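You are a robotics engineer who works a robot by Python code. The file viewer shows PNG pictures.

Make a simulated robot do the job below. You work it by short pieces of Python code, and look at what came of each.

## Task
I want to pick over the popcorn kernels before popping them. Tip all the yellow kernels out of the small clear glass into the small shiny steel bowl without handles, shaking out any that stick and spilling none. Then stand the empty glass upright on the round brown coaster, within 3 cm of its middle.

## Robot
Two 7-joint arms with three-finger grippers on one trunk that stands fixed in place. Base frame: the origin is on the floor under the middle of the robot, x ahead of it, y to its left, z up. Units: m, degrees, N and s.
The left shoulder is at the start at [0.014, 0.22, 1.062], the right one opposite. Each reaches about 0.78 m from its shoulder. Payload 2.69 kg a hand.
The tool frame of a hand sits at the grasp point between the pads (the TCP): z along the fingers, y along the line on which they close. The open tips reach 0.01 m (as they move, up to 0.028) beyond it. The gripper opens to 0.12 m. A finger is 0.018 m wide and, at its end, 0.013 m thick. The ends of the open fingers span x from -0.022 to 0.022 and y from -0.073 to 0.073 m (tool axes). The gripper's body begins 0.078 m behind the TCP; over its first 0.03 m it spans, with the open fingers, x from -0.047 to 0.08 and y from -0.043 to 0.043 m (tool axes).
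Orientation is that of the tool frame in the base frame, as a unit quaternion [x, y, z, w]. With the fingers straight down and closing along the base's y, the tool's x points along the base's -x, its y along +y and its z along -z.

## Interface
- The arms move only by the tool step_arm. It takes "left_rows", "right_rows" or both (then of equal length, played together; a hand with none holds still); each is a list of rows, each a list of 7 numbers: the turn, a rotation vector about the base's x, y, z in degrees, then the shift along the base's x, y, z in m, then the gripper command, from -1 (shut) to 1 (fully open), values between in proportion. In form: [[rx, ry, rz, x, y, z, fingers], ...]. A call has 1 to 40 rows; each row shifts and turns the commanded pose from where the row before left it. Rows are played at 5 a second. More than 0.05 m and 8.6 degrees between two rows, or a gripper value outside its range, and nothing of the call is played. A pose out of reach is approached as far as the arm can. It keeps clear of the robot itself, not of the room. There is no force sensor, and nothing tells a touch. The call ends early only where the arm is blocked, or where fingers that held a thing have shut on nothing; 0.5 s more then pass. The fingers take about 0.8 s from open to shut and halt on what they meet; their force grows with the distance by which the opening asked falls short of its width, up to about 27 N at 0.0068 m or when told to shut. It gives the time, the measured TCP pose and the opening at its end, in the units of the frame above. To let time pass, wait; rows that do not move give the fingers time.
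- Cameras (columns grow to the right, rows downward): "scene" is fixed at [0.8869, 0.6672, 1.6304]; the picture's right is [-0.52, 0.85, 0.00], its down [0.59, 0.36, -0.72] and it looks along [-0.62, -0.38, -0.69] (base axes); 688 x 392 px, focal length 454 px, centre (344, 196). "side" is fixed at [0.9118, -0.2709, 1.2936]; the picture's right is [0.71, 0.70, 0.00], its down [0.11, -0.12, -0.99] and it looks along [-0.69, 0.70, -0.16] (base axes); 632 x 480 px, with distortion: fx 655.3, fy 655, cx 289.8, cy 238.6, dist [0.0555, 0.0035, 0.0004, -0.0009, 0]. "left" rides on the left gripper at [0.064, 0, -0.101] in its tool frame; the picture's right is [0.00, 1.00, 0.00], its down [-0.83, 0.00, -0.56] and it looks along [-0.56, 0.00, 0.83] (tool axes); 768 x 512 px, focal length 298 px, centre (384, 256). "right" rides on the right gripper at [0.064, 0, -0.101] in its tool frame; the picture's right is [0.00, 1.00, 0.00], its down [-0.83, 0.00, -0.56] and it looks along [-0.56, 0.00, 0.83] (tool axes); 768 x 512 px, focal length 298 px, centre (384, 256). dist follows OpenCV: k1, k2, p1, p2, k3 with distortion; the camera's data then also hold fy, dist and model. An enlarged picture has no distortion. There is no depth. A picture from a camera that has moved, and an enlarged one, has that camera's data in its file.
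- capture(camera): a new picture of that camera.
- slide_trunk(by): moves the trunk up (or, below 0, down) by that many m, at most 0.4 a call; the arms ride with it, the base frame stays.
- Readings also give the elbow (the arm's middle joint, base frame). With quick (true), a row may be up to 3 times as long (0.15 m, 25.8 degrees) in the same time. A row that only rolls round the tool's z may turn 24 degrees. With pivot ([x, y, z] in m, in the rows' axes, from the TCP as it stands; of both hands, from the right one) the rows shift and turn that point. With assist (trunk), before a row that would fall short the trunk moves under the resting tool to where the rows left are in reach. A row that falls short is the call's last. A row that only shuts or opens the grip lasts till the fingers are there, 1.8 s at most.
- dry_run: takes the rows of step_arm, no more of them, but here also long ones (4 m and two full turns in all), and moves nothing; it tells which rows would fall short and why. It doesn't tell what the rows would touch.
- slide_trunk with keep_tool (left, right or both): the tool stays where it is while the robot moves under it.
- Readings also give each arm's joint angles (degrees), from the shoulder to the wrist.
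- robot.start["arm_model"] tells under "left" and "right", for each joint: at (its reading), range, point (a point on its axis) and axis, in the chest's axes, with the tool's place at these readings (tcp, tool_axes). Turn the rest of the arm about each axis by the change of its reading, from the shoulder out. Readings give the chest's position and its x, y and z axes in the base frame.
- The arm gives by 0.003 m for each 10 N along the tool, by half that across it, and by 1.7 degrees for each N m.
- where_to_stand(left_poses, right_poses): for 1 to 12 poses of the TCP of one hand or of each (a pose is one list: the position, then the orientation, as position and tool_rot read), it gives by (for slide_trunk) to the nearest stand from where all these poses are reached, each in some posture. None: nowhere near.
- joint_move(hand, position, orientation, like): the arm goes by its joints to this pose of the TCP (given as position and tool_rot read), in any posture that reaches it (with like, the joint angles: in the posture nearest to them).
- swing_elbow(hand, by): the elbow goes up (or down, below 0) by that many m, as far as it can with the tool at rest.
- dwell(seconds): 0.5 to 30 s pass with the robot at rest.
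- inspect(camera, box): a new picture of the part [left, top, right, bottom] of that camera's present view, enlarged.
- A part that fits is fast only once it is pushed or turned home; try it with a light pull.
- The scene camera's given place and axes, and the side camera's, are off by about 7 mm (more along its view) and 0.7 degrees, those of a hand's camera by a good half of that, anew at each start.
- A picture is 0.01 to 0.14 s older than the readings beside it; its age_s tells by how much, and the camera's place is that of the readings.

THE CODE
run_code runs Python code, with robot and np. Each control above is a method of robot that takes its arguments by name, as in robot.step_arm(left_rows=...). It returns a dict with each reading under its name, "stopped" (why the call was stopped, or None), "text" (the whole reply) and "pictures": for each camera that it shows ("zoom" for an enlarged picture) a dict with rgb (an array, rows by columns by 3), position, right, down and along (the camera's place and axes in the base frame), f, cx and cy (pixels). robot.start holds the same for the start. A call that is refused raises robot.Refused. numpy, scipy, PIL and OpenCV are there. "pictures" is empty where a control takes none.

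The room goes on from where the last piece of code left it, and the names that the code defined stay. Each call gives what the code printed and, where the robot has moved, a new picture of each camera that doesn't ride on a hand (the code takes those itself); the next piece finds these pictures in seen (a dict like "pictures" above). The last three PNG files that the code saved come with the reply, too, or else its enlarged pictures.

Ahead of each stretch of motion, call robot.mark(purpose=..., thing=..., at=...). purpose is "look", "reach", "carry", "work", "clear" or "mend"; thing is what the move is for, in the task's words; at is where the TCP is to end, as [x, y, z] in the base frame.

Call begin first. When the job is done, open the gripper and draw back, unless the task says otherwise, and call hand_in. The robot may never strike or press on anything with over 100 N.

Request:
begin()

```text
The code runs in /workdir/runs/start0.
clock: 0.0
left_position: [0.3057, 0.3607, 1.2357]
left_tool_rot: [0.0, 1.0, -0.001, 0.001]
left_grip_width: 0.12
left_joint angles: [169.6, -10.1, -61.0, 62.0, 26.3, -113.2, -47.5]
left_elbow: [0.1362, 0.1931, 1.3283]
right_position: [0.2816, 0.0041, 1.2367]
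right_tool_rot: [0.0, 1.0, 0.001, 0.0]
right_grip_width: 0.1198
right_joint angles: [167.2, -1.4, 69.1, 53.3, -24.4, -114.2, 56.8]
right_elbow: [0.1428, -0.1854, 1.3226]
trunk travel left (down, up): [-0.423, 0.014]
chest position: [-0.0064, -0.0007, 1.0664]
chest axes: [[0.9799, -0.0002, -0.1995], [0.0002, 1.0, 0.0], [0.1995, 0.0, 0.9799]]
at 0 s; pictures: scene, side
```

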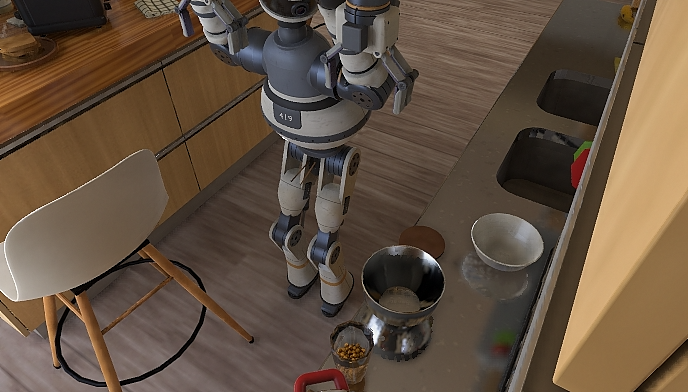

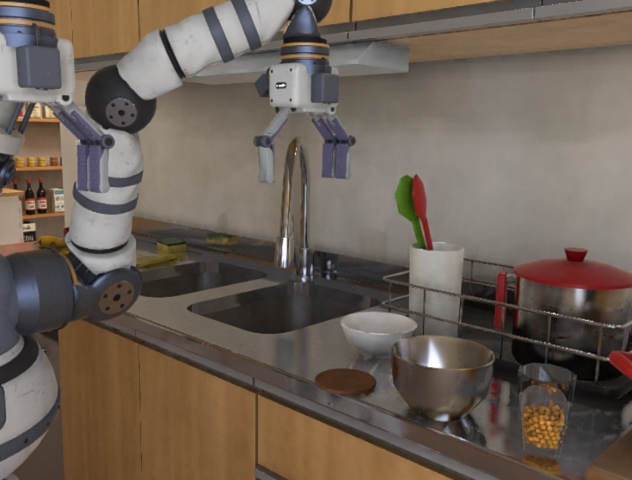

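```python
import numpy as np, json
from PIL import Image
print(robot.start.keys())
print(robot.start['arm_model'])
for k,v in robot.start['pictures'].items():
    print(k,{a:b for a,b in v.items() if a!='rgb'})
r=robot.capture(camera='left'); pl=r['pictures']['left']; Image.fromarray(pl['rgb']).save('l.png'); print({a:b for a,b in pl.items() if a!='rgb'})
r=robot.inspect(camera='scene',box=[270,190,570,392]); z1=r['pictures']['zoom']; Image.fromarray(z1['rgb']).save('z1.png');print({a:b for a,b in z1.items() if a!='rgb'})
r=robot.inspect(camera='side',box=[300,280,632,480]); z2=r['pictures']['zoom']; Image.fromarray(z2['rgb']).save('z2.png');print({a:b for a,b in z2.items() if a!='rgb'})
```

```text
dict_keys(['stopped', 'text', 'clock', 'left_position', 'left_tool_rot', 'left_grip_width', 'left_joint angles', 'left_elbow', 'right_position', 'right_tool_rot', 'right_grip_width', 'right_joint angles', 'right_elbow', 'trunk travel left (down, up)', 'chest position', 'chest axes', 'pictures', 'arm_model'])
{'left': {'at': [169.6, -10.13, -61.0, 62.05, 26.27, -113.18, -47.51], 'range': [[-66.0, 170.0], [-23.0, 147.0], [-147.0, 147.0], [2.0, 144.0], [-164.0, 164.0], [-115.0, 115.0], [-172.0, 172.0]], 'point': [[0.02, 0.1542, 0.0], [0.02, 0.2202, 0.0], [0.0355, 0.2049, 0.0846], [0.0861, 0.1934, 0.2838], [0.1293, 0.2359, 0.351], [0.226, 0.3598, 0.4442], [0.2371, 0.3598, 0.3904]], 'axis': [[0.0, -1.0, 0.0], [-0.9836, 0.0, 0.1806], [-0.1778, 0.1758, -0.9682], [-0.8448, 0.4773, 0.2418], [-0.5291, -0.6781, -0.5102], [0.7224, -0.6753, 0.1484], [-0.2009, 0.0003, 0.9796]], 'slides': [False, False, False, False, False, False, False], 'tcp': [0.2703, 0.3598, 0.2283], 'tool_axes': [[-0.9796, -0.0001, -0.2009], [0.0, 1.0, -0.0003], [0.2009, -0.0003, -0.9796]]}, 'right': {'at': [167.24, -1.42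, 69.08, 53.26, -24.36, -114.22, 56.81], 'range': [[-66.0, 170.0], [-23.0, 147.0], [-147.0, 147.0], [2.0, 144.0], [-164.0, 164.0], [-115.0, 115.0], [-172.0, 172.0]], 'point': [[0.02, -0.1542, 0.0], [0.02, -0.2202, 0.0], [0.0393, -0.2181, 0.0852], [0.094, -0.1866, 0.281], [0.1282, -0.1362, 0.3481], [0.2026, 0.0033, 0.4398], [0.2136, 0.0033, 0.3859]], 'axis': [[0.0, -1.0, 0.0], [0.9753, 0.0, -0.2209], [0.2208, 0.0248, 0.975], [-0.9129, 0.357, 0.1977], [0.4071, 0.7631, 0.5019], [0.82, -0.5474, 0.1672], [0.1999, 0.0002, -0.9798]], 'slides': [False, False, False, False, False, False, False], 'tcp': [0.2467, 0.0033, 0.2239], 'tool_axes': [[-0.9798, 0.0, -0.1999], [0.0, 1.0, 0.0002], [0.1999, 0.0002, -0.9798]]}}
scene {'position': array([0.8869, 0.6672, 1.6304]), 'right': array([-0.5236,  0.852 ,  0.    ]), 'down': array([ 0.5888,  0.3619, -0.7227]), 'along': array([-0.6157, -0.3784, -0.6911]), 'f': 454.2, 'cx': 344.0, 'cy': 196.0, 'age_s': 0.071}
right {'position': array([0.2171, 0.0031, 1.337 ]), 'right': array([-0.0041,  1.    ,  0.001 ]), 'down': array([0.8304, 0.0027, 0.5572]), 'along': array([ 0.5572,  0.0031, -0.8304]), 'f': 297.6, 'cx': 384.0, 'cy': 256.0, 'age_s': 0.069}
left {'position': array([0.2411, 0.3605, 1.3373]), 'right': array([5.1e-03, 1.0e+00, 6.0e-04]), 'down': array([ 0.8305, -0.0045,  0.5569]), 'along': array([ 0.5569, -0.0023, -0.8305]), 'f': 297.6, 'cx': 384.0, 'cy': 256.0, 'age_s': 0.072}
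side {'position': array([ 0.9118, -0.2709,  1.2936]), 'right': array([0.713 , 0.7012, 0.    ]), 'down': array([ 0.1138, -0.1158, -0.9867]), 'along': array([-0.6919,  0.7036, -0.1623]), 'f': 655.3, 'cx': 289.8, 'cy': 238.6, 'fy': 655.0, 'dist': array([ 0.0555,  0.0035,  0.0004, -0.0009,  0.    ]), 'model': 'radial', 'age_s': 0.099}
{'position': array([0.2411, 0.3605, 1.3373]), 'right': array([5.1e-03, 1.0e+00, 6.0e-04]), 'down': array([ 0.8305, -0.0045,  0.5569]), 'along': array([ 0.5569, -0.0023, -0.8305]), 'f': 297.6, 'cx': 384.0, 'cy': 256.0, 'age_s': 0.072}
{'position': array([0.8869, 0.6672, 1.6304]), 'right': array([-0.5236,  0.852 ,  0.    ]), 'down': array([ 0.5888,  0.3619, -0.7227]), 'along': array([-0.6157, -0.3784, -0.6911]), 'f': 881.5, 'cx': 196.5, 'cy': 11.6, 'age_s': 0.071}
{'position': array([ 0.9118, -0.2709,  1.2936]), 'right': array([0.713 , 0.7012, 0.    ]), 'down': array([ 0.1138, -0.1158, -0.9867]), 'along': array([-0.6919,  0.7036, -0.1623]), 'f': 1265.4, 'cx': -19.8, 'cy': -17.7, 'age_s': 0.099}
at 0 s; pictures: l.png, z1.png, z2.png
```

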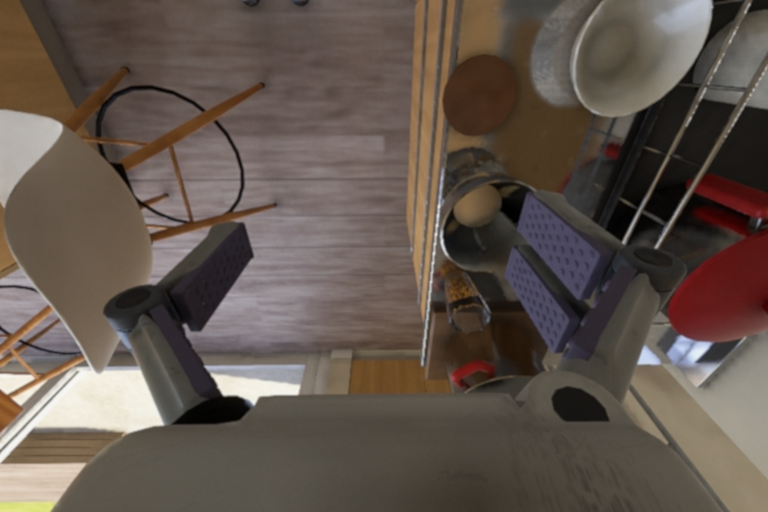

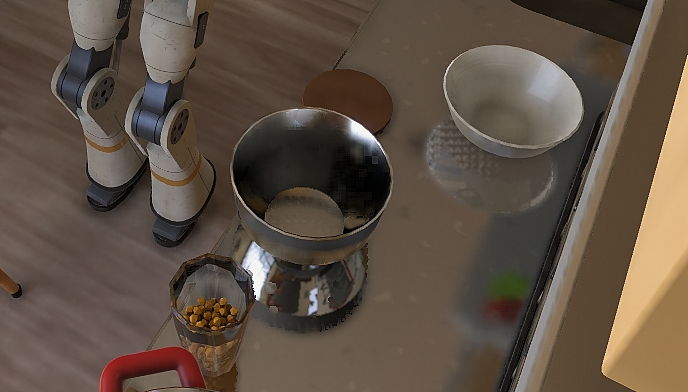

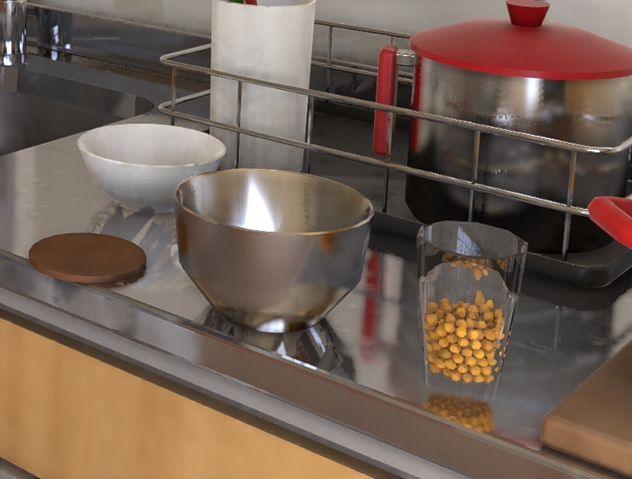

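```python
def zoom(cam,box,name):
    r=robot.inspect(camera=cam,box=box); z=r['pictures']['zoom']; Image.fromarray(z['rgb']).save(name); print(name,z['rgb'].shape,{a:b for a,b in z.items() if a in('f','cx','cy')}); return z
zs=zoom('scene',[270,302,428,392],'zs.png')
zd=zoom('side',[474,345,632,465+15],'zd.png')
zl=zoom('left',[380,230,620,400],'zl.png')
```

```text
zs.png (392, 688, 3) {'f': 1978.0, 'cx': 322.2, 'cy': -461.5}
zd.png (479, 632, 3) {'f': 2341.4, 'cx': -580.4, 'cy': -374.2}
zl.png (512, 768, 3) {'f': 896.3, 'cx': 34.6, 'cy': 78.3}
at 0 s; pictures: zs.png, zd.png, zl.png
```

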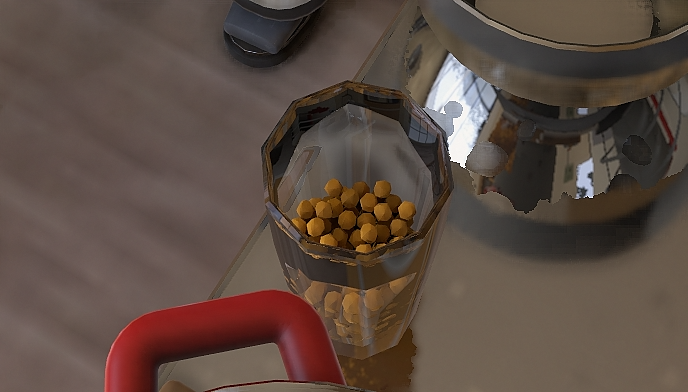

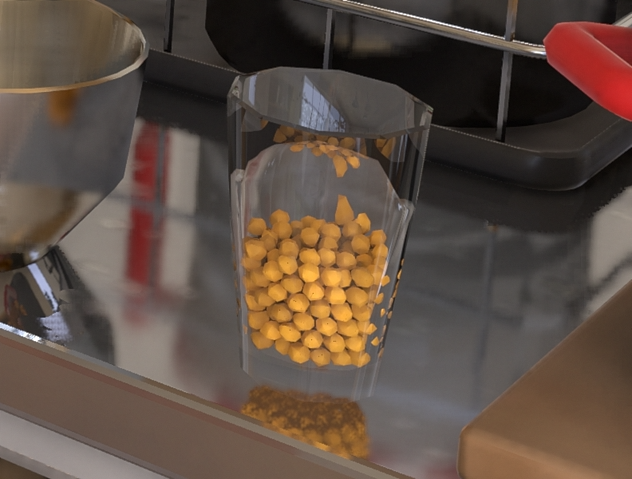

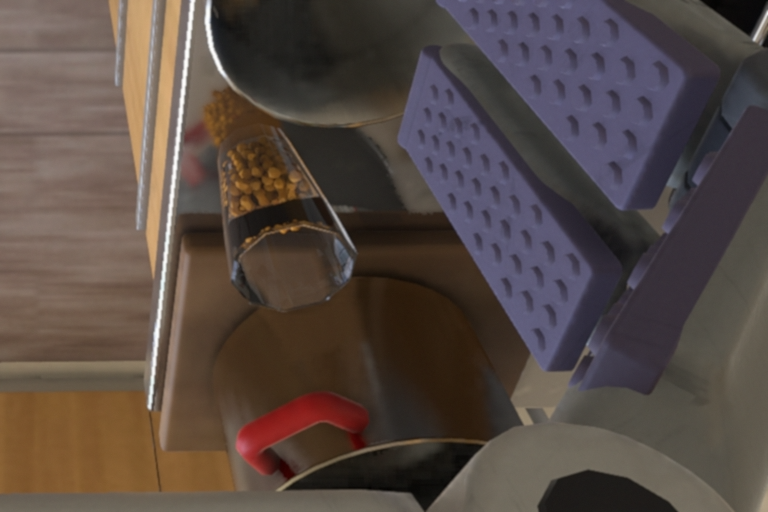

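```python
import cv2
from scipy.spatial.transform import Rotation as R
from scipy.optimize import least_squares
def ray(p,u,v):
    if 'dist' in p:
        K=np.array([[p['f'],0,p['cx']],[0,p['fy'],p['cy']],[0,0,1]])
        x,y=cv2.undistortPoints(np.array([[[u,v]]],float),K,np.array(p['dist']))[0,0]
    else: x,y=(u-p['cx'])/p['f'],(v-p['cy'])/p['f']
    d=np.array(p['along'])+x*np.array(p['right'])+y*np.array(p['down'])
    return np.array(p['position']),d/np.linalg.norm(d)
def proj(p,X):
    X=np.atleast_2d(X)-p['position']
    z=X@p['along']; x=X@p['right']/z; y=X@p['down']/z
    if 'dist' in p:
        k1,k2,p1,p2,k3=p['dist']; r2=x*x+y*y; s=1+k1*r2+k2*r2**2
        x,y=x*s+2*p1*x*y+p2*(r2+2*x*x), y*s+p1*(r2+2*y*y)+2*p2*x*y
    return np.c_[p['f']*x+p['cx'],p.get('fy',p['f'])*y+p['cy']]
def tri(*obs):
    A=np.zeros((3,3));b=np.zeros(3);rs=[]
    for p,u,v in obs:
        o,d=ray(p,u,v);M=np.eye(3)-np.outer(d,d);A+=M;b+=M@o;rs.append((o,M))
    X=np.linalg.solve(A,b)
    return X.round(4),[round(float(np.linalg.norm(M@(X-o))),4) for o,M in rs]
def onz(p,u,v,z):
    o,d=ray(p,u,v); return o+d*(z-o[2])/d[2]
print('glass rim',tri((zs,358,171),(zd,330,103),(zl,294,268)))
print('glass bottom',tri((zd,310,375),(zl,250,148)))
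print('bowl rim',tri((z1,312,173),(z2,274,201)))
print('coaster',tri((z1,348,101),(z2,87,254),(pl,480,94)))
print('white bowl',tri((z1,513,96),(z2,151,145)))
print('handle',tri((zs,215,320),(zl,290,420)))
zb1=zoom('scene',[345,220,465,345],'zb1.png')
zb2=zoom('side',[305,320,505,440],'zb2.png')
zb3=zoom('left',[410,40,570,290],'zb3.png')
```

```text
glass rim (array([0.5915, 0.4983, 0.9995]), [0.0031, 0.0039, 0.0023])
glass bottom (array([0.593 , 0.496 , 0.8974]), [0.0037, 0.0037])
bowl rim (array([0.4404, 0.5118, 0.9874]), [0.0031, 0.0031])
coaster (array([0.2832, 0.4845, 0.9106]), [0.0036, 0.0056, 0.0031])
white bowl (array([0.2358, 0.6352, 0.9618]), [0.0045, 0.0045])
handle (array([0.6701, 0.4968, 1.0348]), [0.0014, 0.0014])
zb1.png (392, 688, 3) {'f': 1424.5, 'cx': 152.7, 'cy': -75.3}
zb2.png (479, 632, 3) {'f': 2083.5, 'cx': -48.3, 'cy': -207.9}
zb3.png (512, 768, 3) {'f': 609.5, 'cx': 166.9, 'cy': 442.4}
at 0 s; pictures: zb1.png, zb2.png, zb3.png
```

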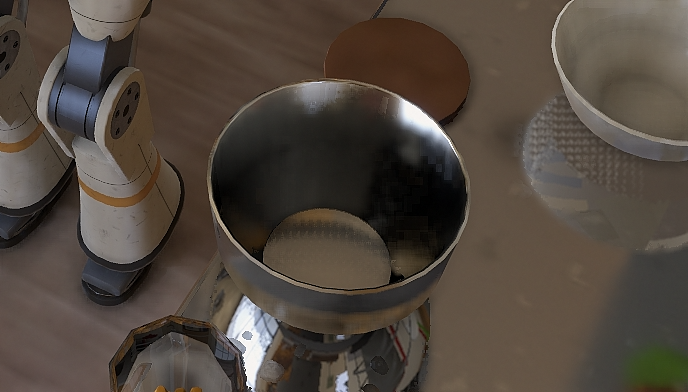

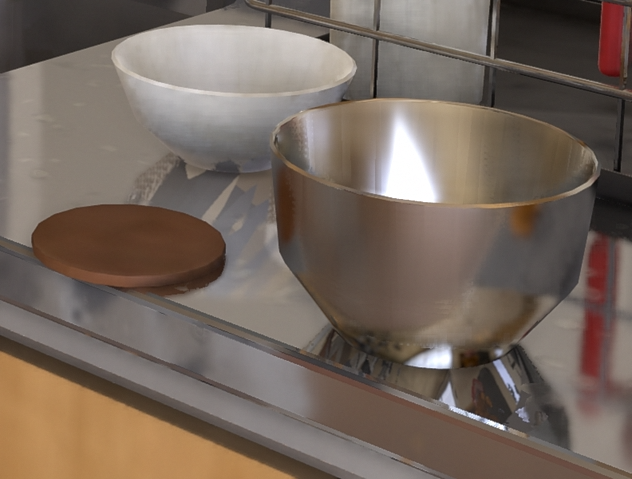

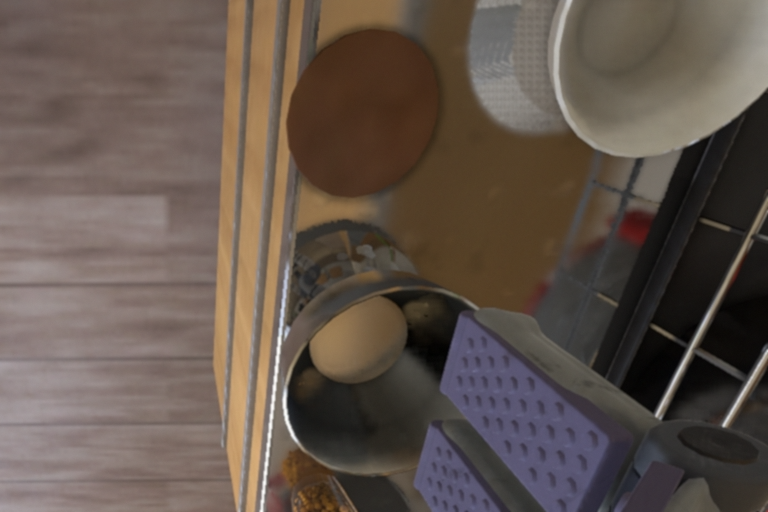

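```python
obs=[('bowl',0,zb1,[(208,175),(222,128),(262,94),(330,79),(400,95),(450,140),(469,195),(455,245),(410,283),(350,293),(290,282),(235,240)]),
('bowl',1,zb2,[(272,140),(300,114),(380,98),(480,106),(560,131),(599,165),(570,195),(490,208),(400,201),(320,181),(282,160)]),
('bowl',2,zb3,[(284,400),(297,355),(330,318),(400,286),(470,300),(300,445),(350,472),(400,473)]),
('coaster',0,zb1,[(324,65),(340,33),(385,18),(430,27),(462,55),(470,85),(455,112)]),
('coaster',1,zb2,[(32,238),(60,213),(120,204),(180,212),(225,243),(190,269),(130,276),(70,267)]),
('coaster',2,zb3,[(287,120),(310,60),(375,28),(425,55),(439,105),(410,170),(350,197),(303,172)]),
('glass',0,zs,[(262,149),(293,102),(348,81),(406,92),(446,133),(453,187),(423,238),(365,261),(304,248),(266,205)]),
('glass',1,zd,[(228,97),(237,76),(280,67),(340,70),(396,85),(433,108),(426,125),(385,137)]),
('glass',2,zl,[(230,280),(238,250),(264,229),(302,220),(338,232),(357,254),(350,280),(325,301),(287,311),(251,304)]),
('white',0,z1,[(444,80),(460,54),(497,45),(545,57),(575,83),(583,112),(565,139),(525,148),(480,133),(452,105)]),
('white',1,zb2,[(112,53),(140,33),(210,25),(290,33),(340,49),(356,68),(330,86),(260,96),(180,90),(128,72)]),
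('white',2,pl,[(571,65),(578,97),(610,116),(660,100),(700,50),(712,10),(585,22)]),
]
names=['bowl','coaster','glass','white']
def corr(p,c):
    q=dict(p);Rm=R.from_rotvec(c[3:]).as_matrix()
    q['position']=np.array(p['position'])+c[:3]
    for k in('right','down','along'):q[k]=Rm@np.array(p[k])
    return q
th=np.linspace(0,2*np.pi,721)
def circ(c): return np.c_[c[0]+c[3]*np.cos(th),c[1]+c[3]*np.sin(th),c[2]+0*th]
def sd(P,pt):
    i=np.argmin(((P[:-1]-pt)**2).sum(1)); t=P[i+1]-P[i-1 if i else -2]; t/=np.linalg.norm(t); e=pt-P[i]; return t[0]*e[1]-t[1]*e[0]
def res(x):
    out=[]
    for n,ci,p,pts in obs:
        c=x[4*names.index(n):][:4]; q=corr(p,x[16+6*ci:22+6*ci]); P=proj(q,circ(c))
        out+=[sd(P,np.array(pt,float))/1.5 for pt in pts]
    for ci,s in enumerate([1,1,.55]):
        c=x[16+6*ci:22+6*ci]; out+=list(c[:3]/(.005*s))+list(c[3:]/np.radians(.45*s))
    return np.array(out)
x0=np.r_[.44,.512,.987,.073,.283,.4845,.91,.05,.5915,.498,1.0,.034,.236,.635,.962,.07,np.zeros(18)]
s=least_squares(res,x0,x_scale=0.01,loss='soft_l1'); X=s.x
cov=np.linalg.inv(s.jac.T@s.jac)
for i,n in enumerate(names):print(n,X[4*i:4*i+4].round(4),np.sqrt(np.diag(cov))[4*i:4*i+4].round(4))
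print(X[16:].reshape(3,6).round(4),np.abs(s.fun).max(),s.fun.std())
CS,CD,CL=X[16:].reshape(3,6)
```

```text
bowl [0.4382 0.5105 0.981  0.0711] [0.0028 0.003  0.0043 0.0005]
coaster [0.2845 0.4861 0.9016 0.0475] [0.0031 0.0032 0.0048 0.0004]
glass [0.5921 0.4984 0.9964 0.0336] [0.0028 0.0029 0.0042 0.0003]
white [0.2327 0.6351 0.9516 0.0674] [0.0035 0.0038 0.0047 0.0005]
[[-0.0008 -0.0001 -0.0082 -0.0048 -0.0068 -0.0093]
 [ 0.0014 -0.0012 -0.0022  0.0024 -0.009   0.0076]
 [-0.0002  0.0004  0.0026  0.0019  0.004  -0.    ]] 1.758155388071158 0.6416675029186869
at 0 s; pictures: none, as the robot has not moved
```

```python
zg=zoom('side',[490,385,600,470],'zg.png')
def draw(p,items,name,sc=1):
    im=np.ascontiguousarray(cv2.resize(p['rgb'],None,fx=sc,fy=sc,interpolation=cv2.INTER_CUBIC))
    for P,col in items:
        uv=(proj(p,P)*sc)
        cv2.polylines(im,[np.round(uv*16).astype(np.int32)],False,col,1,cv2.LINE_AA,4)
    Image.fromarray(im).save(name)
G=X[8:10]
draw(corr(zg,CD),[(circ([*G,0.895,.023]),(0,255,0)),(circ([*G,0.945,.0285]),(0,255,255))],'a.png',1.6)
Image.fromarray(cv2.resize(np.clip(zg['rgb']*1.8,0,255).astype(np.uint8),None,fx=1.6,fy=1.6)).save('b.png')
draw(corr(zs,CS),[(circ([*G,0.895,.023]),(0,255,0)),(circ(X[8:12]),(0,255,255))],'c.png',1.6)
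cs,cd,cl=corr(zs,CS),corr(zd,CD),corr(zl,CL)
print('handle',tri((cs,215,320),(cl,290,420)))
print('handle corner near',tri((cs,135,345),(cl,252,440),(cd,570,45)))
print('board corner',tri((cl,183,233),(cd,463,430)))
for u,v in [(0,325),(200,395)]: print('edge',onz(cd,u,v,.895))
for u,v in [(192,10),(152,405)]: print('edge',onz(cl,u,v,.895))
```

```text
zg.png (479, 632, 3) {'f': 3714.0, 'cx': -1112.2, 'cy': -817.8}
handle (array([0.6739, 0.4986, 1.0327]), [0.0022, 0.0022])
handle corner near (array([0.6841, 0.4795, 1.0385]), [0.0108, 0.0012, 0.0106])
board corner (array([0.6553, 0.4603, 0.9094]), [0.0054, 0.0054])
edge [0.49591659 0.45310282 0.895     ]
edge [0.57261039 0.45662746 0.895     ]
edge [0.49077551 0.45006854 0.895     ]
edge [0.84615236 0.45133537 0.895     ]
at 0 s; pictures: a.png, b.png, c.png
```

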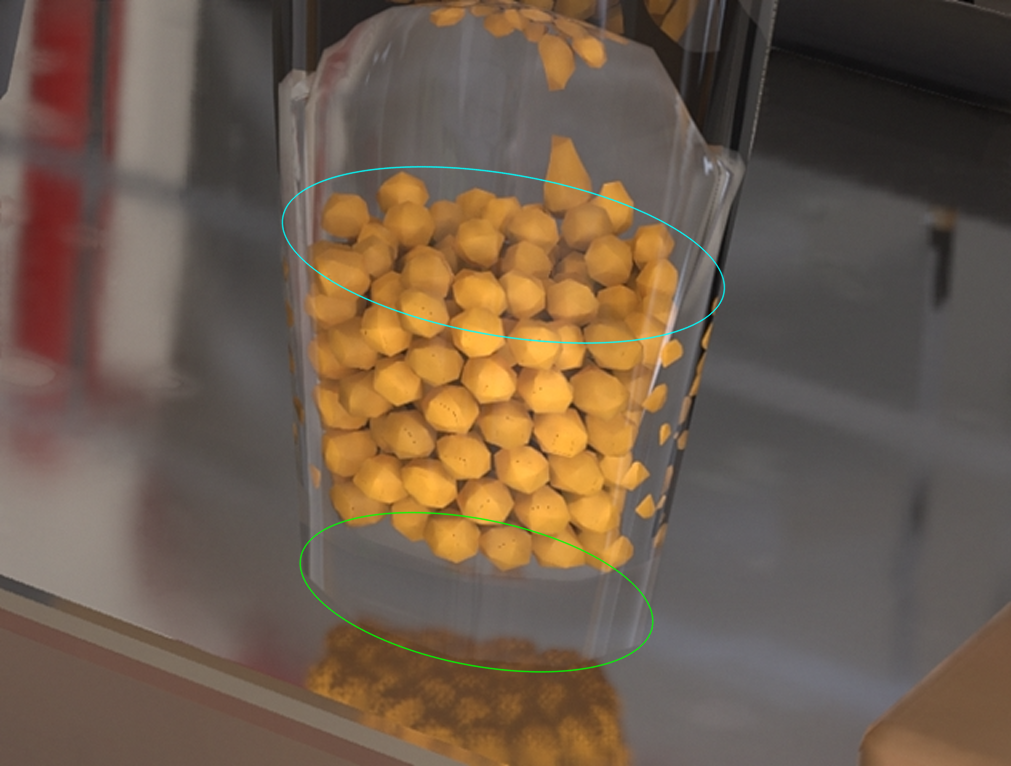

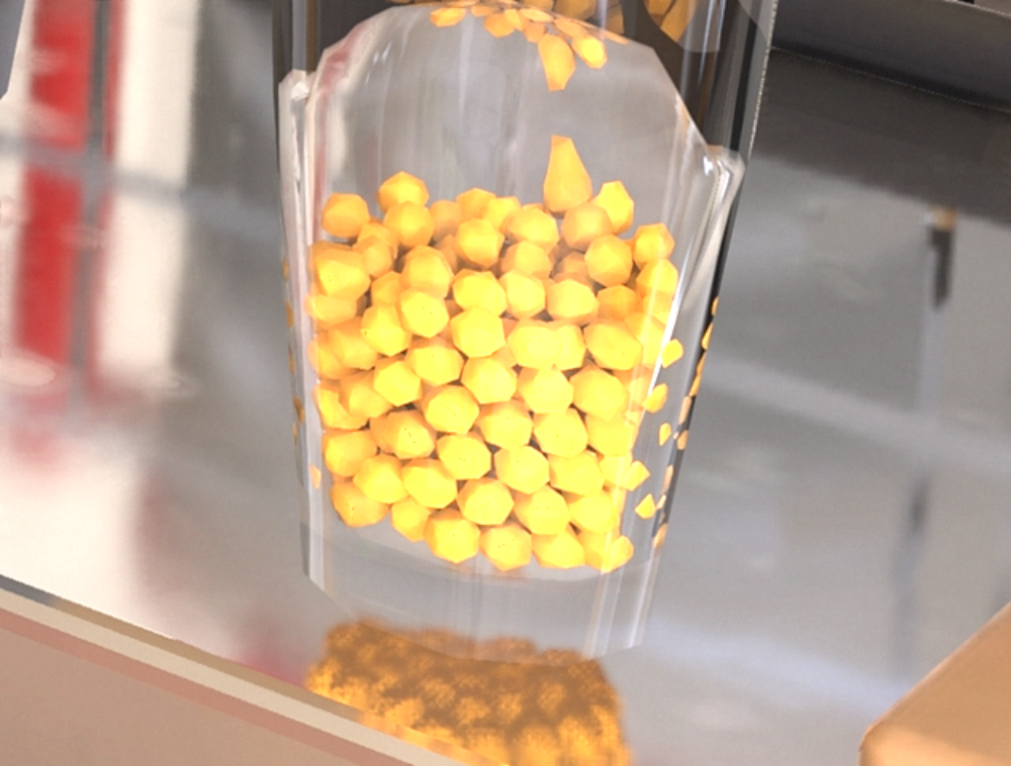

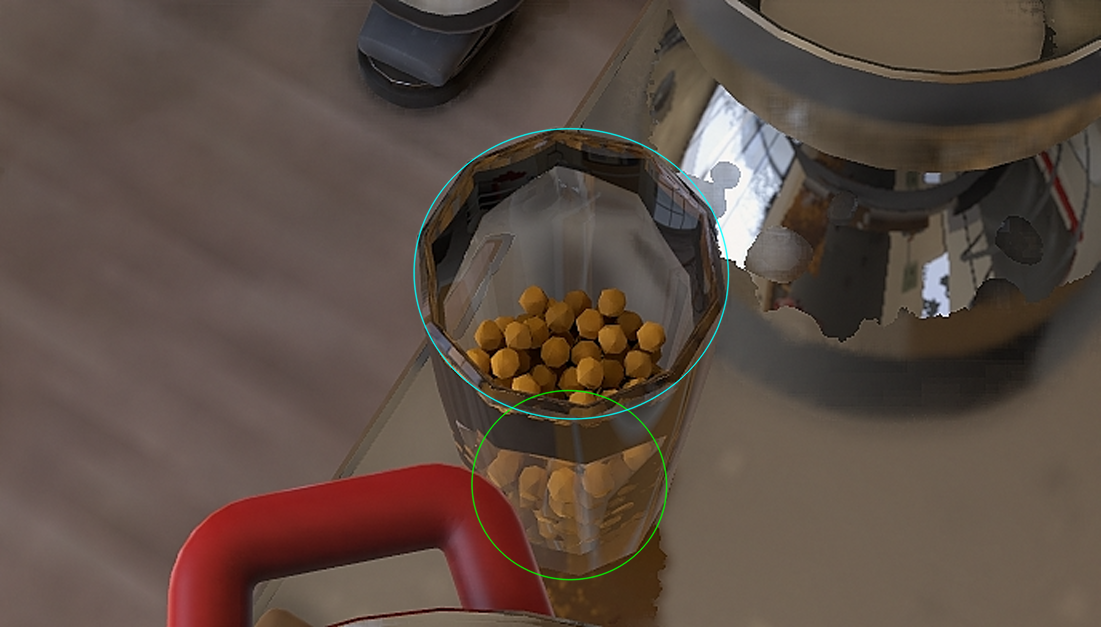

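```python
zh=zoom('side',[220,30,400,200],'zh.png')
zi=zoom('scene',[300,0,440,130],'zi.png')
zj=zoom('side',[540,330,632,480],'zj.png')
```

```text
zh.png (479, 632, 3) {'f': 1856.0, 'cx': 258.8, 'cy': 587.9}
zi.png (392, 688, 3) {'f': 1369.7, 'cx': 265.6, 'cy': 591.0}
zj.png (479, 632, 3) {'f': 2121.7, 'cx': -466.6, 'cy': -291.4}
at 0 s; pictures: zh.png, zi.png, zj.png
```

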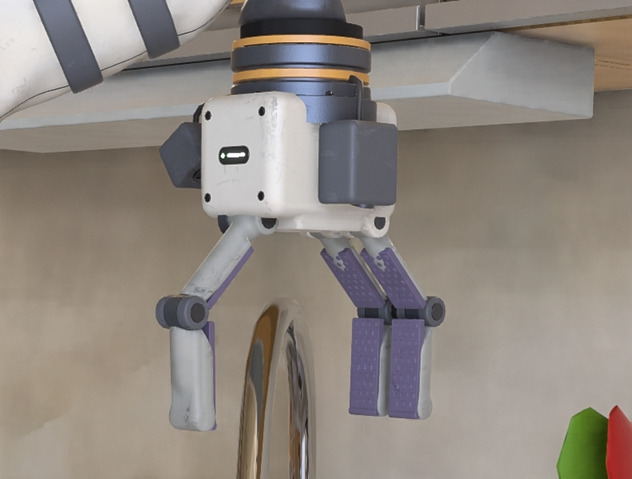

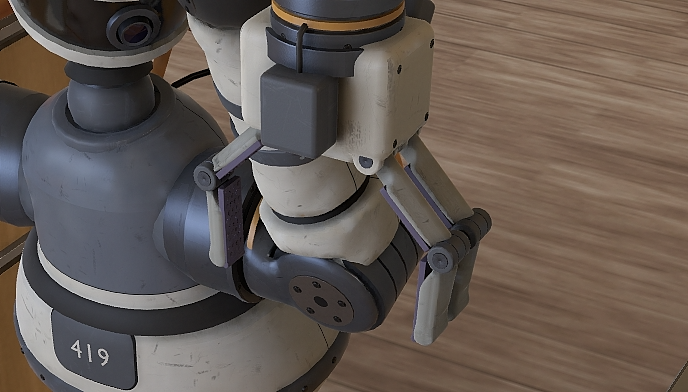

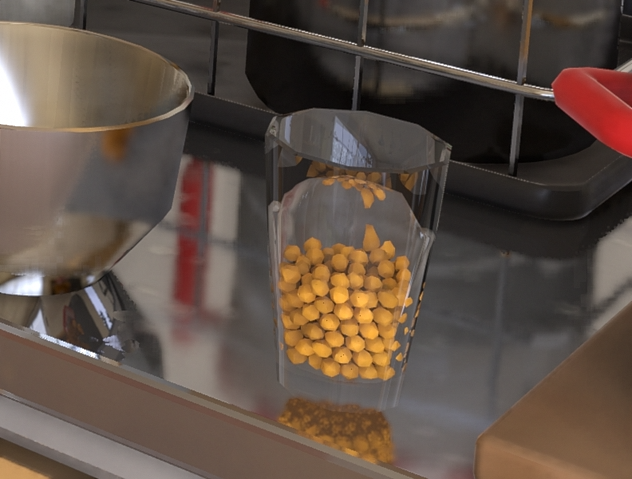

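```python
from scipy.spatial.transform import Slerp
AM=robot.start['arm_model']['left']
def fk(q,chest=None):
    st=chest or robot.start
    Cp=np.array(st['chest position']);Ca=np.array(st['chest axes']).T
    Rm=np.eye(3);t=np.zeros(3);pts=[]
    for i in range(7):
        p=np.array(AM['point'][i]);a=np.array(AM['axis'][i]);a=a/np.linalg.norm(a)
        pts.append(Rm@p+t)
        Ri=R.from_rotvec(a*np.radians(q[i]-AM['at'][i])).as_matrix()
        t=Rm@(p-Ri@p)+t;Rm=Rm@Ri
    tcp=Rm@np.array(AM['tcp'])+t
    return Cp+Ca@tcp, Ca@Rm@np.array(AM['tool_axes']).T, np.array([Cp+Ca@p for p in pts])
q0=np.array(robot.start['left_joint angles'])
print(fk(q0))
def ori(az,roll=0,pitch=0):
    a=np.radians(az);p=np.radians(pitch)
    z=np.array([np.cos(a)*np.cos(p),np.sin(a)*np.cos(p),-np.sin(p)]);y=np.array([np.sin(a),-np.cos(a),0]);x=np.cross(y,z)
    return R.from_matrix(np.c_[x,y,z])*R.from_rotvec([0,0,np.radians(roll)])
lo,hi=np.array(AM['range']).T
def ik(p,Rr,qi,w=1e-4):
    def f(q):
        t,M,_=fk(q);return np.r_[(t-p)*10,(R.from_matrix(M)*Rr.inv()).as_rotvec(),w*(q-qi)]
    s=least_squares(f,np.clip(qi,lo+.01,hi-.01),bounds=(lo,hi));return s.x,np.linalg.norm(s.fun[:6])
rng=np.random.default_rng(0)
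for roll in(0,180):
  for k in range(7):
    q,e=ik(np.r_[G,0.95],ori(70,roll),rng.uniform(lo,hi))
    if e<.01:print(roll,q.round(0),fk(q)[2][3].round(3))
def seg(p0,R0,p1,R1,n,g0,g1=None):
    g1=g0 if g1 is None else g1
    rv=np.degrees((R1*R0.inv()).as_rotvec())/n;d=(np.array(p1)-p0)/n
    return [[*map(float,rv),*map(float,d),float(g0+(g1-g0)*(i+1)/n)] for i in range(n)]
P0=np.array(robot.start['left_position']);R0=R.from_quat(robot.start['left_tool_rot'])
for roll in(0,180):
    Rg=ori(70,roll);zz=Rg.as_matrix()[:,2];Pg=np.r_[G,.95];Pp=Pg-.11*zz
    print(np.degrees((Rg*R0.inv()).as_rotvec()))
    r=robot.dry_run(left_rows=seg(P0,R0,Pp,Rg,20,1)+seg(Pp,Rg,Pg,Rg,4,1));print(r['text'])
```

```text
(array([0.30418055, 0.35906082, 1.23630234]), array([[-9.99988662e-01,  3.31395185e-04,  1.96714735e-03],
       [ 2.86220305e-04,  9.99999751e-01, -7.28445736e-04],
       [-1.96737752e-03, -6.81792946e-04, -9.99988488e-01]]), array([[0.01322884, 0.153496  , 1.06241   ],
       [0.01324204, 0.219496  , 1.06241   ],
       [0.04530812, 0.20423794, 1.14222471],
       [0.13463142, 0.19283519, 1.32733165],
       [0.19036088, 0.23530659, 1.38459401],
       [0.30372499, 0.35915527, 1.45670037],
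       [0.3038982 , 0.35913169, 1.40176739]]))
0 [ 104.   31.   56.   56. -159.  -90.  -65.] [0.275 0.35  1.056]
0 [ 87.  35.  94.  56.  -7.  92. 100.] [0.261 0.362 1.001]
0 [ 115.   16.   14.   56. -124.  -77.  -49.] [0.294 0.293 1.103]
0 [ 66.  24. 147.  56. -48.  81.  80.] [0.25  0.324 0.925]
0 [103. -15. -57.  56. -54. -42. -50.] [0.301 0.168 1.057]
180 [  66.   -7. -147.   56. -109.   48. -107.] [0.265 0.2   0.914]
180 [ 78.  33. 114.  56. 158. -90.  92.] [0.255 0.356 0.971]
180 [ 82.  34. 106.  56. 164. -91.  95.] [0.257 0.36  0.983]
180 [ 89.  35.  89.  56.  -4.  92. -78.] [0.263 0.362 1.008]
180 [ 95. -18. -76.  56. -29. -36. 119.] [0.296 0.154 1.025]
[ 83.91924454  58.63603584 -83.75169093]
left hand would fall short: row 8 (row 8: the arm would meet the robot's body; short by 0.017 m and 6.0 degrees; another posture of the arm reaches the last pose; with assist the robot looks for a place from which the rows are in reach)
[ 54.35469681 -77.46140571  54.46335968]
left hand would fall short: row 3, 4, 5, 6, 7, 8, 9, 10, 11, 12, 13, 14, 15, 16, 17, 18, 19, 20 (row 3: the arm would meet the robot's body; short by 0.015 m and 4.0 degrees; another posture of the arm reaches the last pose; with assist the robot looks for a place from which the rows are in reach)
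at 0 s; pictures: scene, side
```

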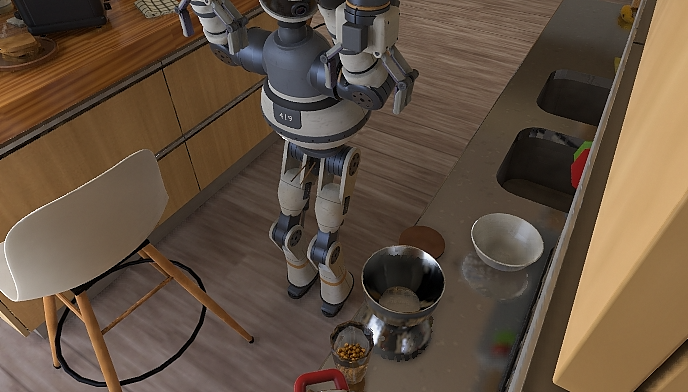

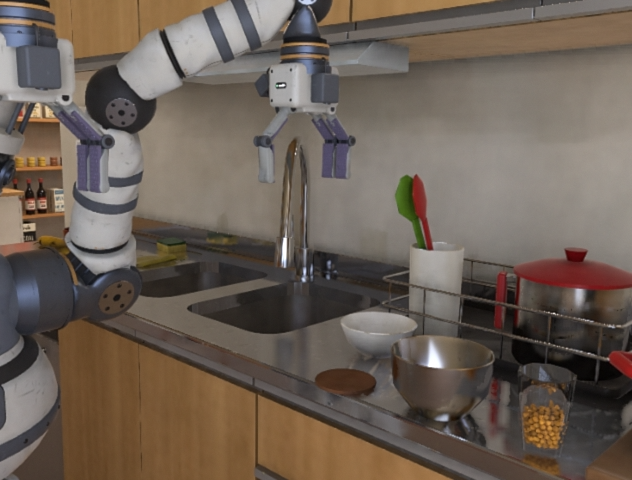

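```python
Rg=ori(70,6);zz=Rg.as_matrix()[:,2];Pg=np.r_[G,.95];Pp=Pg-.11*zz
for qi in ([115,16,14,56,-124,-77,-49],[110,0,-20,60,-80,-60,-48]):
    q1,e=ik(Pp,Rg,np.array(qi,float));print(q1.round(0),e)
    for s_ in np.linspace(0,1,9):
        t,M,pts=fk(q0+(q1-q0)*s_);print(round(s_,2),t.round(3),M[:,2].round(2),pts[3].round(2),pts[5].round(2))
def rows_from(poses,p,Rr):
    out=[]
    for (p1,R1,g) in poses:
        out+=seg(p,Rr,p1,R1,1,g);p,Rr=np.array(p1),R1
    return out
poses=[]
for s_ in np.linspace(0,1,11)[1:]:
    t,M,_=fk(q0+(q1-q0)*s_);poses.append((t,R.from_matrix(M),1))
B=X[0:2];C=X[4:6]
poses+=[(Pg,Rg,1),(Pg+[0,0,.06],Rg,1),(np.array([.54,.485,1.03]),ori(70,-40),1),(np.array([.51,.485,1.035]),ori(70,-85),1),(np.array([.48,.495,1.05]),ori(70,-125),1),(np.array([.44,.49,1.07]),ori(75,-60),1),(np.array([.35,.486,1.07]),ori(85,6),1),(np.r_[C,1.03],ori(90,6),1),(np.r_[C,.956],ori(90,6),1),(np.r_[C[0],C[1]-.09,.956],ori(90,6),1)]
r=robot.dry_run(left_rows=rows_from(poses,P0,R0));print(r['text'],r.keys())
```

```text
[ 122.    8.   18.   74. -118.  -92.  -47.] 1.4376996985134572e-05
0.0 [0.304 0.359 1.236] [ 0. -0. -1.] [0.13 0.19 1.33] [0.3  0.36 1.46]
0.12 [0.302 0.386 1.186] [-0.31  0.13 -0.94] [0.17 0.2  1.31] [0.37 0.36 1.39]
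0.25 [0.302 0.413 1.15 ] [-0.55  0.29 -0.78] [0.19 0.21 1.29] [0.42 0.35 1.32]
0.38 [0.315 0.439 1.125] [-0.67  0.49 -0.56] [0.22 0.22 1.27] [0.46 0.33 1.25]
0.5 [0.344 0.46  1.103] [-0.65  0.68 -0.33] [0.24 0.22 1.25] [0.49 0.31 1.18]
0.62 [0.389 0.471 1.075] [-0.5   0.86 -0.15] [0.26 0.23 1.22] [0.5  0.28 1.11]
0.75 [0.445 0.465 1.039] [-0.25  0.97 -0.03] [0.27 0.24 1.19] [0.5  0.25 1.05]
0.88 [0.503 0.44  0.995] [0.05 1.   0.01] [0.29 0.24 1.17] [0.49 0.22 0.99]
1.0 [0.554 0.395 0.95 ] [0.34 0.94 0.  ] [0.29 0.25 1.14] [0.48 0.19 0.95]
[121. -18. -19.  74. -84. -65. -42.] 2.5076107900003448e-05
0.0 [0.304 0.359 1.236] [ 0. -0. -1.] [0.13 0.19 1.33] [0.3  0.36 1.46]
0.12 [0.312 0.387 1.198] [-0.22  0.19 -0.96] [0.16 0.19 1.31] [0.36 0.34 1.41]
0.25 [0.321 0.414 1.171] [-0.4   0.39 -0.83] [0.19 0.18 1.29] [0.41 0.33 1.35]
0.38 [0.338 0.437 1.152] [-0.5   0.59 -0.64] [0.21 0.17 1.27] [0.45 0.31 1.29]
0.5 [0.367 0.455 1.135] [-0.5   0.76 -0.41] [0.23 0.17 1.25] [0.48 0.29 1.23]
0.62 [0.409 0.462 1.112] [-0.39  0.9  -0.2 ] [0.25 0.16 1.22] [0.49 0.26 1.16]
0.75 [0.459 0.456 1.077] [-0.19  0.98 -0.04] [0.27 0.15 1.19] [0.5  0.24 1.09]
0.88 [0.511 0.434 1.023] [0.07 1.   0.03] [0.28 0.15 1.16] [0.5  0.21 1.02]
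1.0 [0.554 0.395 0.95 ] [0.34 0.94 0.  ] [0.29 0.14 1.13] [0.48 0.19 0.95]
left hand would fall short: row 5 (row 5: the arm would meet the robot's body; short by 0.022 m and 10.0 degrees; another posture of the arm reaches the last pose; with assist the robot looks for a place from which the rows are in reach) dict_keys(['stopped', 'text', 'left hand would fall short', 'pictures'])
at 0 s; pictures: scene, side
```

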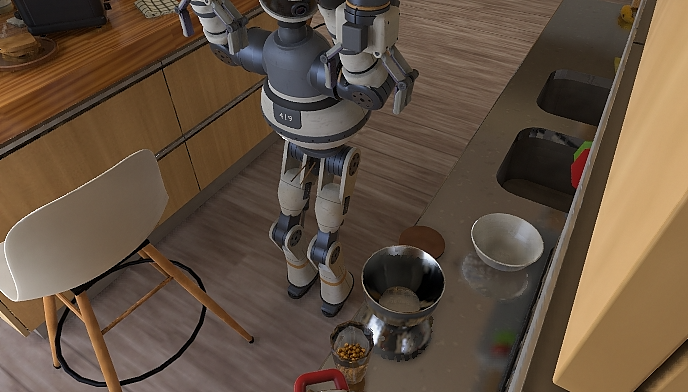

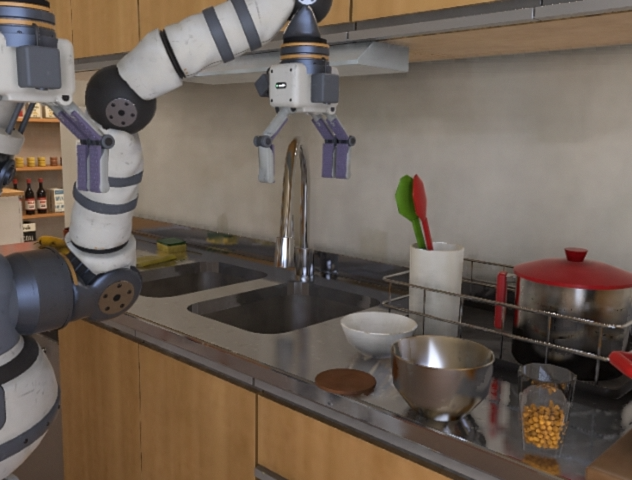

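```python
def path(fp,fr,n=14):
    return [(fp(s_),fr(s_),1) for s_ in np.linspace(0,1,n+1)[1:]]
sl=Slerp([0,1],R.concatenate([R0,Rg]))
W0=P0-.22*R0.as_matrix()[:,2];W1=Pp-.22*zz
tail=poses[10:]
def cl01(x):return float(np.clip(x,0,1))
tests={}
for nm,fr in {'slerp':lambda s_:sl(s_),'early':lambda s_:sl(cl01(s_*1.5)),'late':lambda s_:sl(cl01(s_*1.5-.5)),
   'yawfirst':lambda s_:ori(180-110*cl01(s_*1.6),6*s_,90*(1-s_)),'both':lambda s_:ori(180-110*s_,6*s_,90*(1-s_)),'yawfast':lambda s_:ori(180-110*cl01(s_*2.5),6*s_,90*(1-s_))}.items():
    for pn in('tcp','wrist'):
        fp=(lambda s_:P0+(Pp-P0)*s_) if pn=='tcp' else (lambda s_:W0+(W1-W0)*s_+.22*fr(s_).as_matrix()[:,2])
        ps=path(fp,fr);tests[nm,pn]=ps
        print(nm,pn,robot.dry_run(left_rows=rows_from(ps+tail,P0,R0))['text'])
```

```text
slerp tcp left hand would fall short: row 8 (row 8: the arm would meet the robot's body; short by 0.027 m and 10.0 degrees; another posture of the arm reaches the last pose; with assist the robot looks for a place from which the rows are in reach)
slerp wrist left hand would fall short: row 10 (row 10: the arm would meet the robot's body; short by 0.029 m and 9.0 degrees; another posture of the arm reaches the last pose; with assist the robot looks for a place from which the rows are in reach)
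early tcp left hand would fall short: row 7 (row 7: the arm would meet the other arm; short by 0.017 m and 9.0 degrees; another posture of the arm reaches the last pose; with assist the robot looks for a place from which the rows are in reach)
early wrist left hand would fall short: row 9 (row 9: the arm would meet the robot's body; short by 0.05 m and 14.0 degrees; another posture of the arm reaches the last pose; with assist the robot looks for a place from which the rows are in reach)
late tcp left hand would fall short: row 9 (row 9: the arm would meet the robot's body; short by 0.011 m and 6.0 degrees; another posture of the arm reaches the last pose; with assist the robot looks for a place from which the rows are in reach)
late wrist left hand would fall short: row 9 (row 9: the arm would meet the robot's body; short by 0.006 m and 3.0 degrees; another posture of the arm reaches the last pose; with assist the robot looks for a place from which the rows are in reach)
yawfirst tcp left hand would fall short: row 11 (row 11: the arm would meet the robot's body; short by 0.027 m and 6.0 degrees; another posture of the arm reaches the last pose; with assist the robot looks for a place from which the rows are in reach)
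yawfirst wrist left hand would fall short: row 10 (row 10: the arm would meet the robot's body; short by 0.016 m and 5.0 degrees; another posture of the arm reaches the last pose; with assist the robot looks for a place from which the rows are in reach)
both tcp every row is in reach
both wrist every row is in reach
yawfast tcp left hand would fall short: row 6, 7, 8, 9, 10, 11, 12, 13 (row 6: the arm would meet the robot's body; short by 0.029 m and 15.0 degrees; another posture of the arm reaches the last pose; with assist the robot looks for a place from which the rows are in reach)
yawfast wrist left hand would fall short: row 8 (row 8: the arm would meet the robot's body; short by 0.003 m and 1.0 degrees; another posture of the arm reaches the last pose; with assist the robot looks for a place from which the rows are in reach)
at 0 s; pictures: scene, side
```

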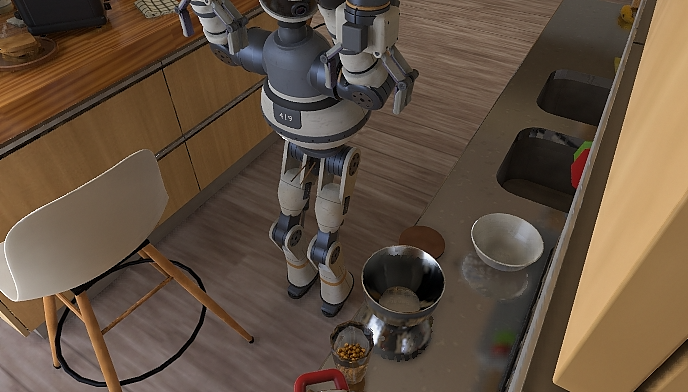

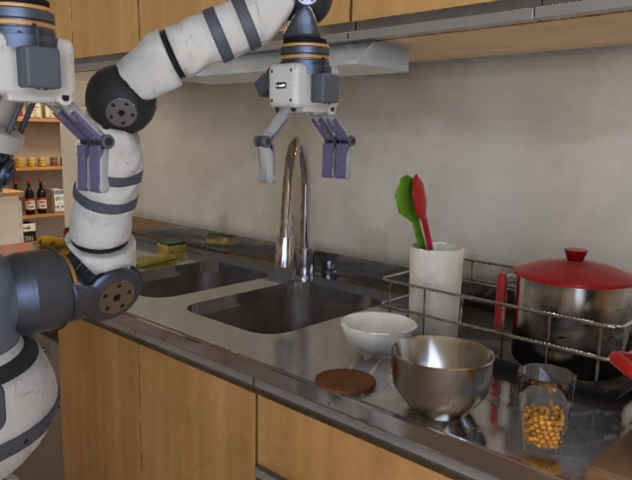

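```python
Pp=Pg-.115*zz
n=20
ps=[(P0+(Pp-P0)*s_,ori(180-110*s_,6*s_,90*(1-s_)),1-.5*s_) for s_ in np.linspace(0,1,n+1)[1:]]
tail2=tail[:5]+[(np.array([.47,.497,1.06]),ori(70,-145),1)]+tail[5:]
d=robot.dry_run(left_rows=rows_from(ps+tail2,P0,R0));print(d['text'])
def show(r):
    print(r['stopped'],r['left_position'],r['left_grip_width'],r['left_joint angles'],r['left_elbow'],r['clock'])
if 'every row' in d['text']:
    robot.mark(purpose='reach',thing='small clear glass',at=[float(v) for v in Pg])
    r=robot.step_arm(left_rows=rows_from(ps,P0,R0));show(r)
    print(np.degrees((R.from_quat(r['left_tool_rot'])*Rg.inv()).as_rotvec()),Pp)
    pl2=robot.capture(camera='left')['pictures']['left'];Image.fromarray(pl2['rgb']).save('l.png')
```

```text
every row is in reach
None [0.5518, 0.3894, 0.9523] 0.0899 [123.9, -12.3, -9.3, 75.7, -92.1, -72.3, -40.9] [0.2894, 0.1629, 1.1429] 5.1
[ 0.05095199 -0.0139873   0.10094417] [0.55273858 0.39031861 0.95      ]
at 5 s; pictures: scene, side, l.png
```

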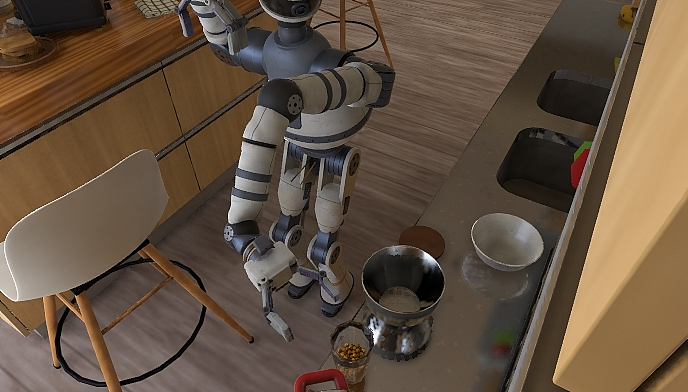

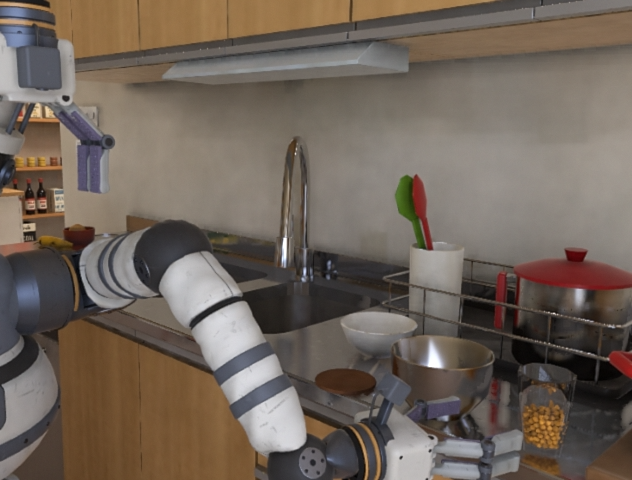

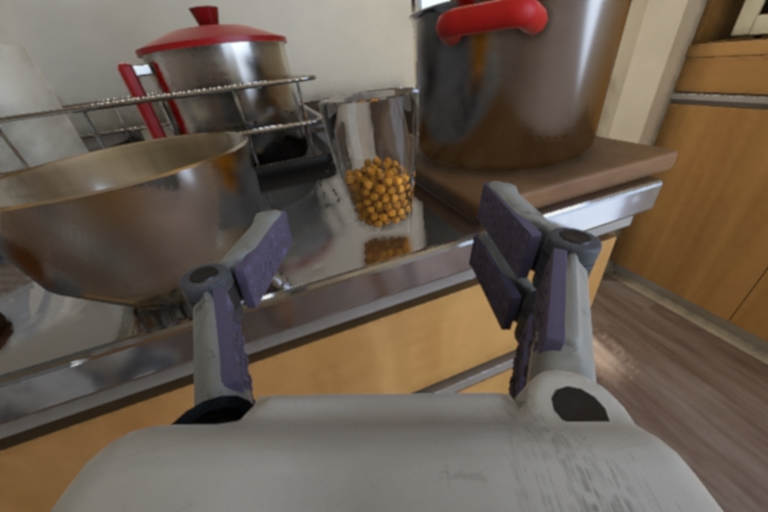

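```python
rpre=r
zk=zoom('left',[260,70,530,250],'zk.png')
zm=zoom('left',[0,110,300,310],'zm.png')
draw(zk,[(circ(X[8:12]),(0,255,0)),(circ([*G,.896,.0225]),(0,255,0)),(circ(X[0:4]),(0,255,255))],'a.png',1.4)
```

```text
zk.png (512, 768, 3) {'f': 846.5, 'cx': 352.7, 'cy': 529.1}
zm.png (512, 768, 3) {'f': 761.9, 'cx': 983.0, 'cy': 373.8}
at 5 s; pictures: zk.png, zm.png, a.png
```

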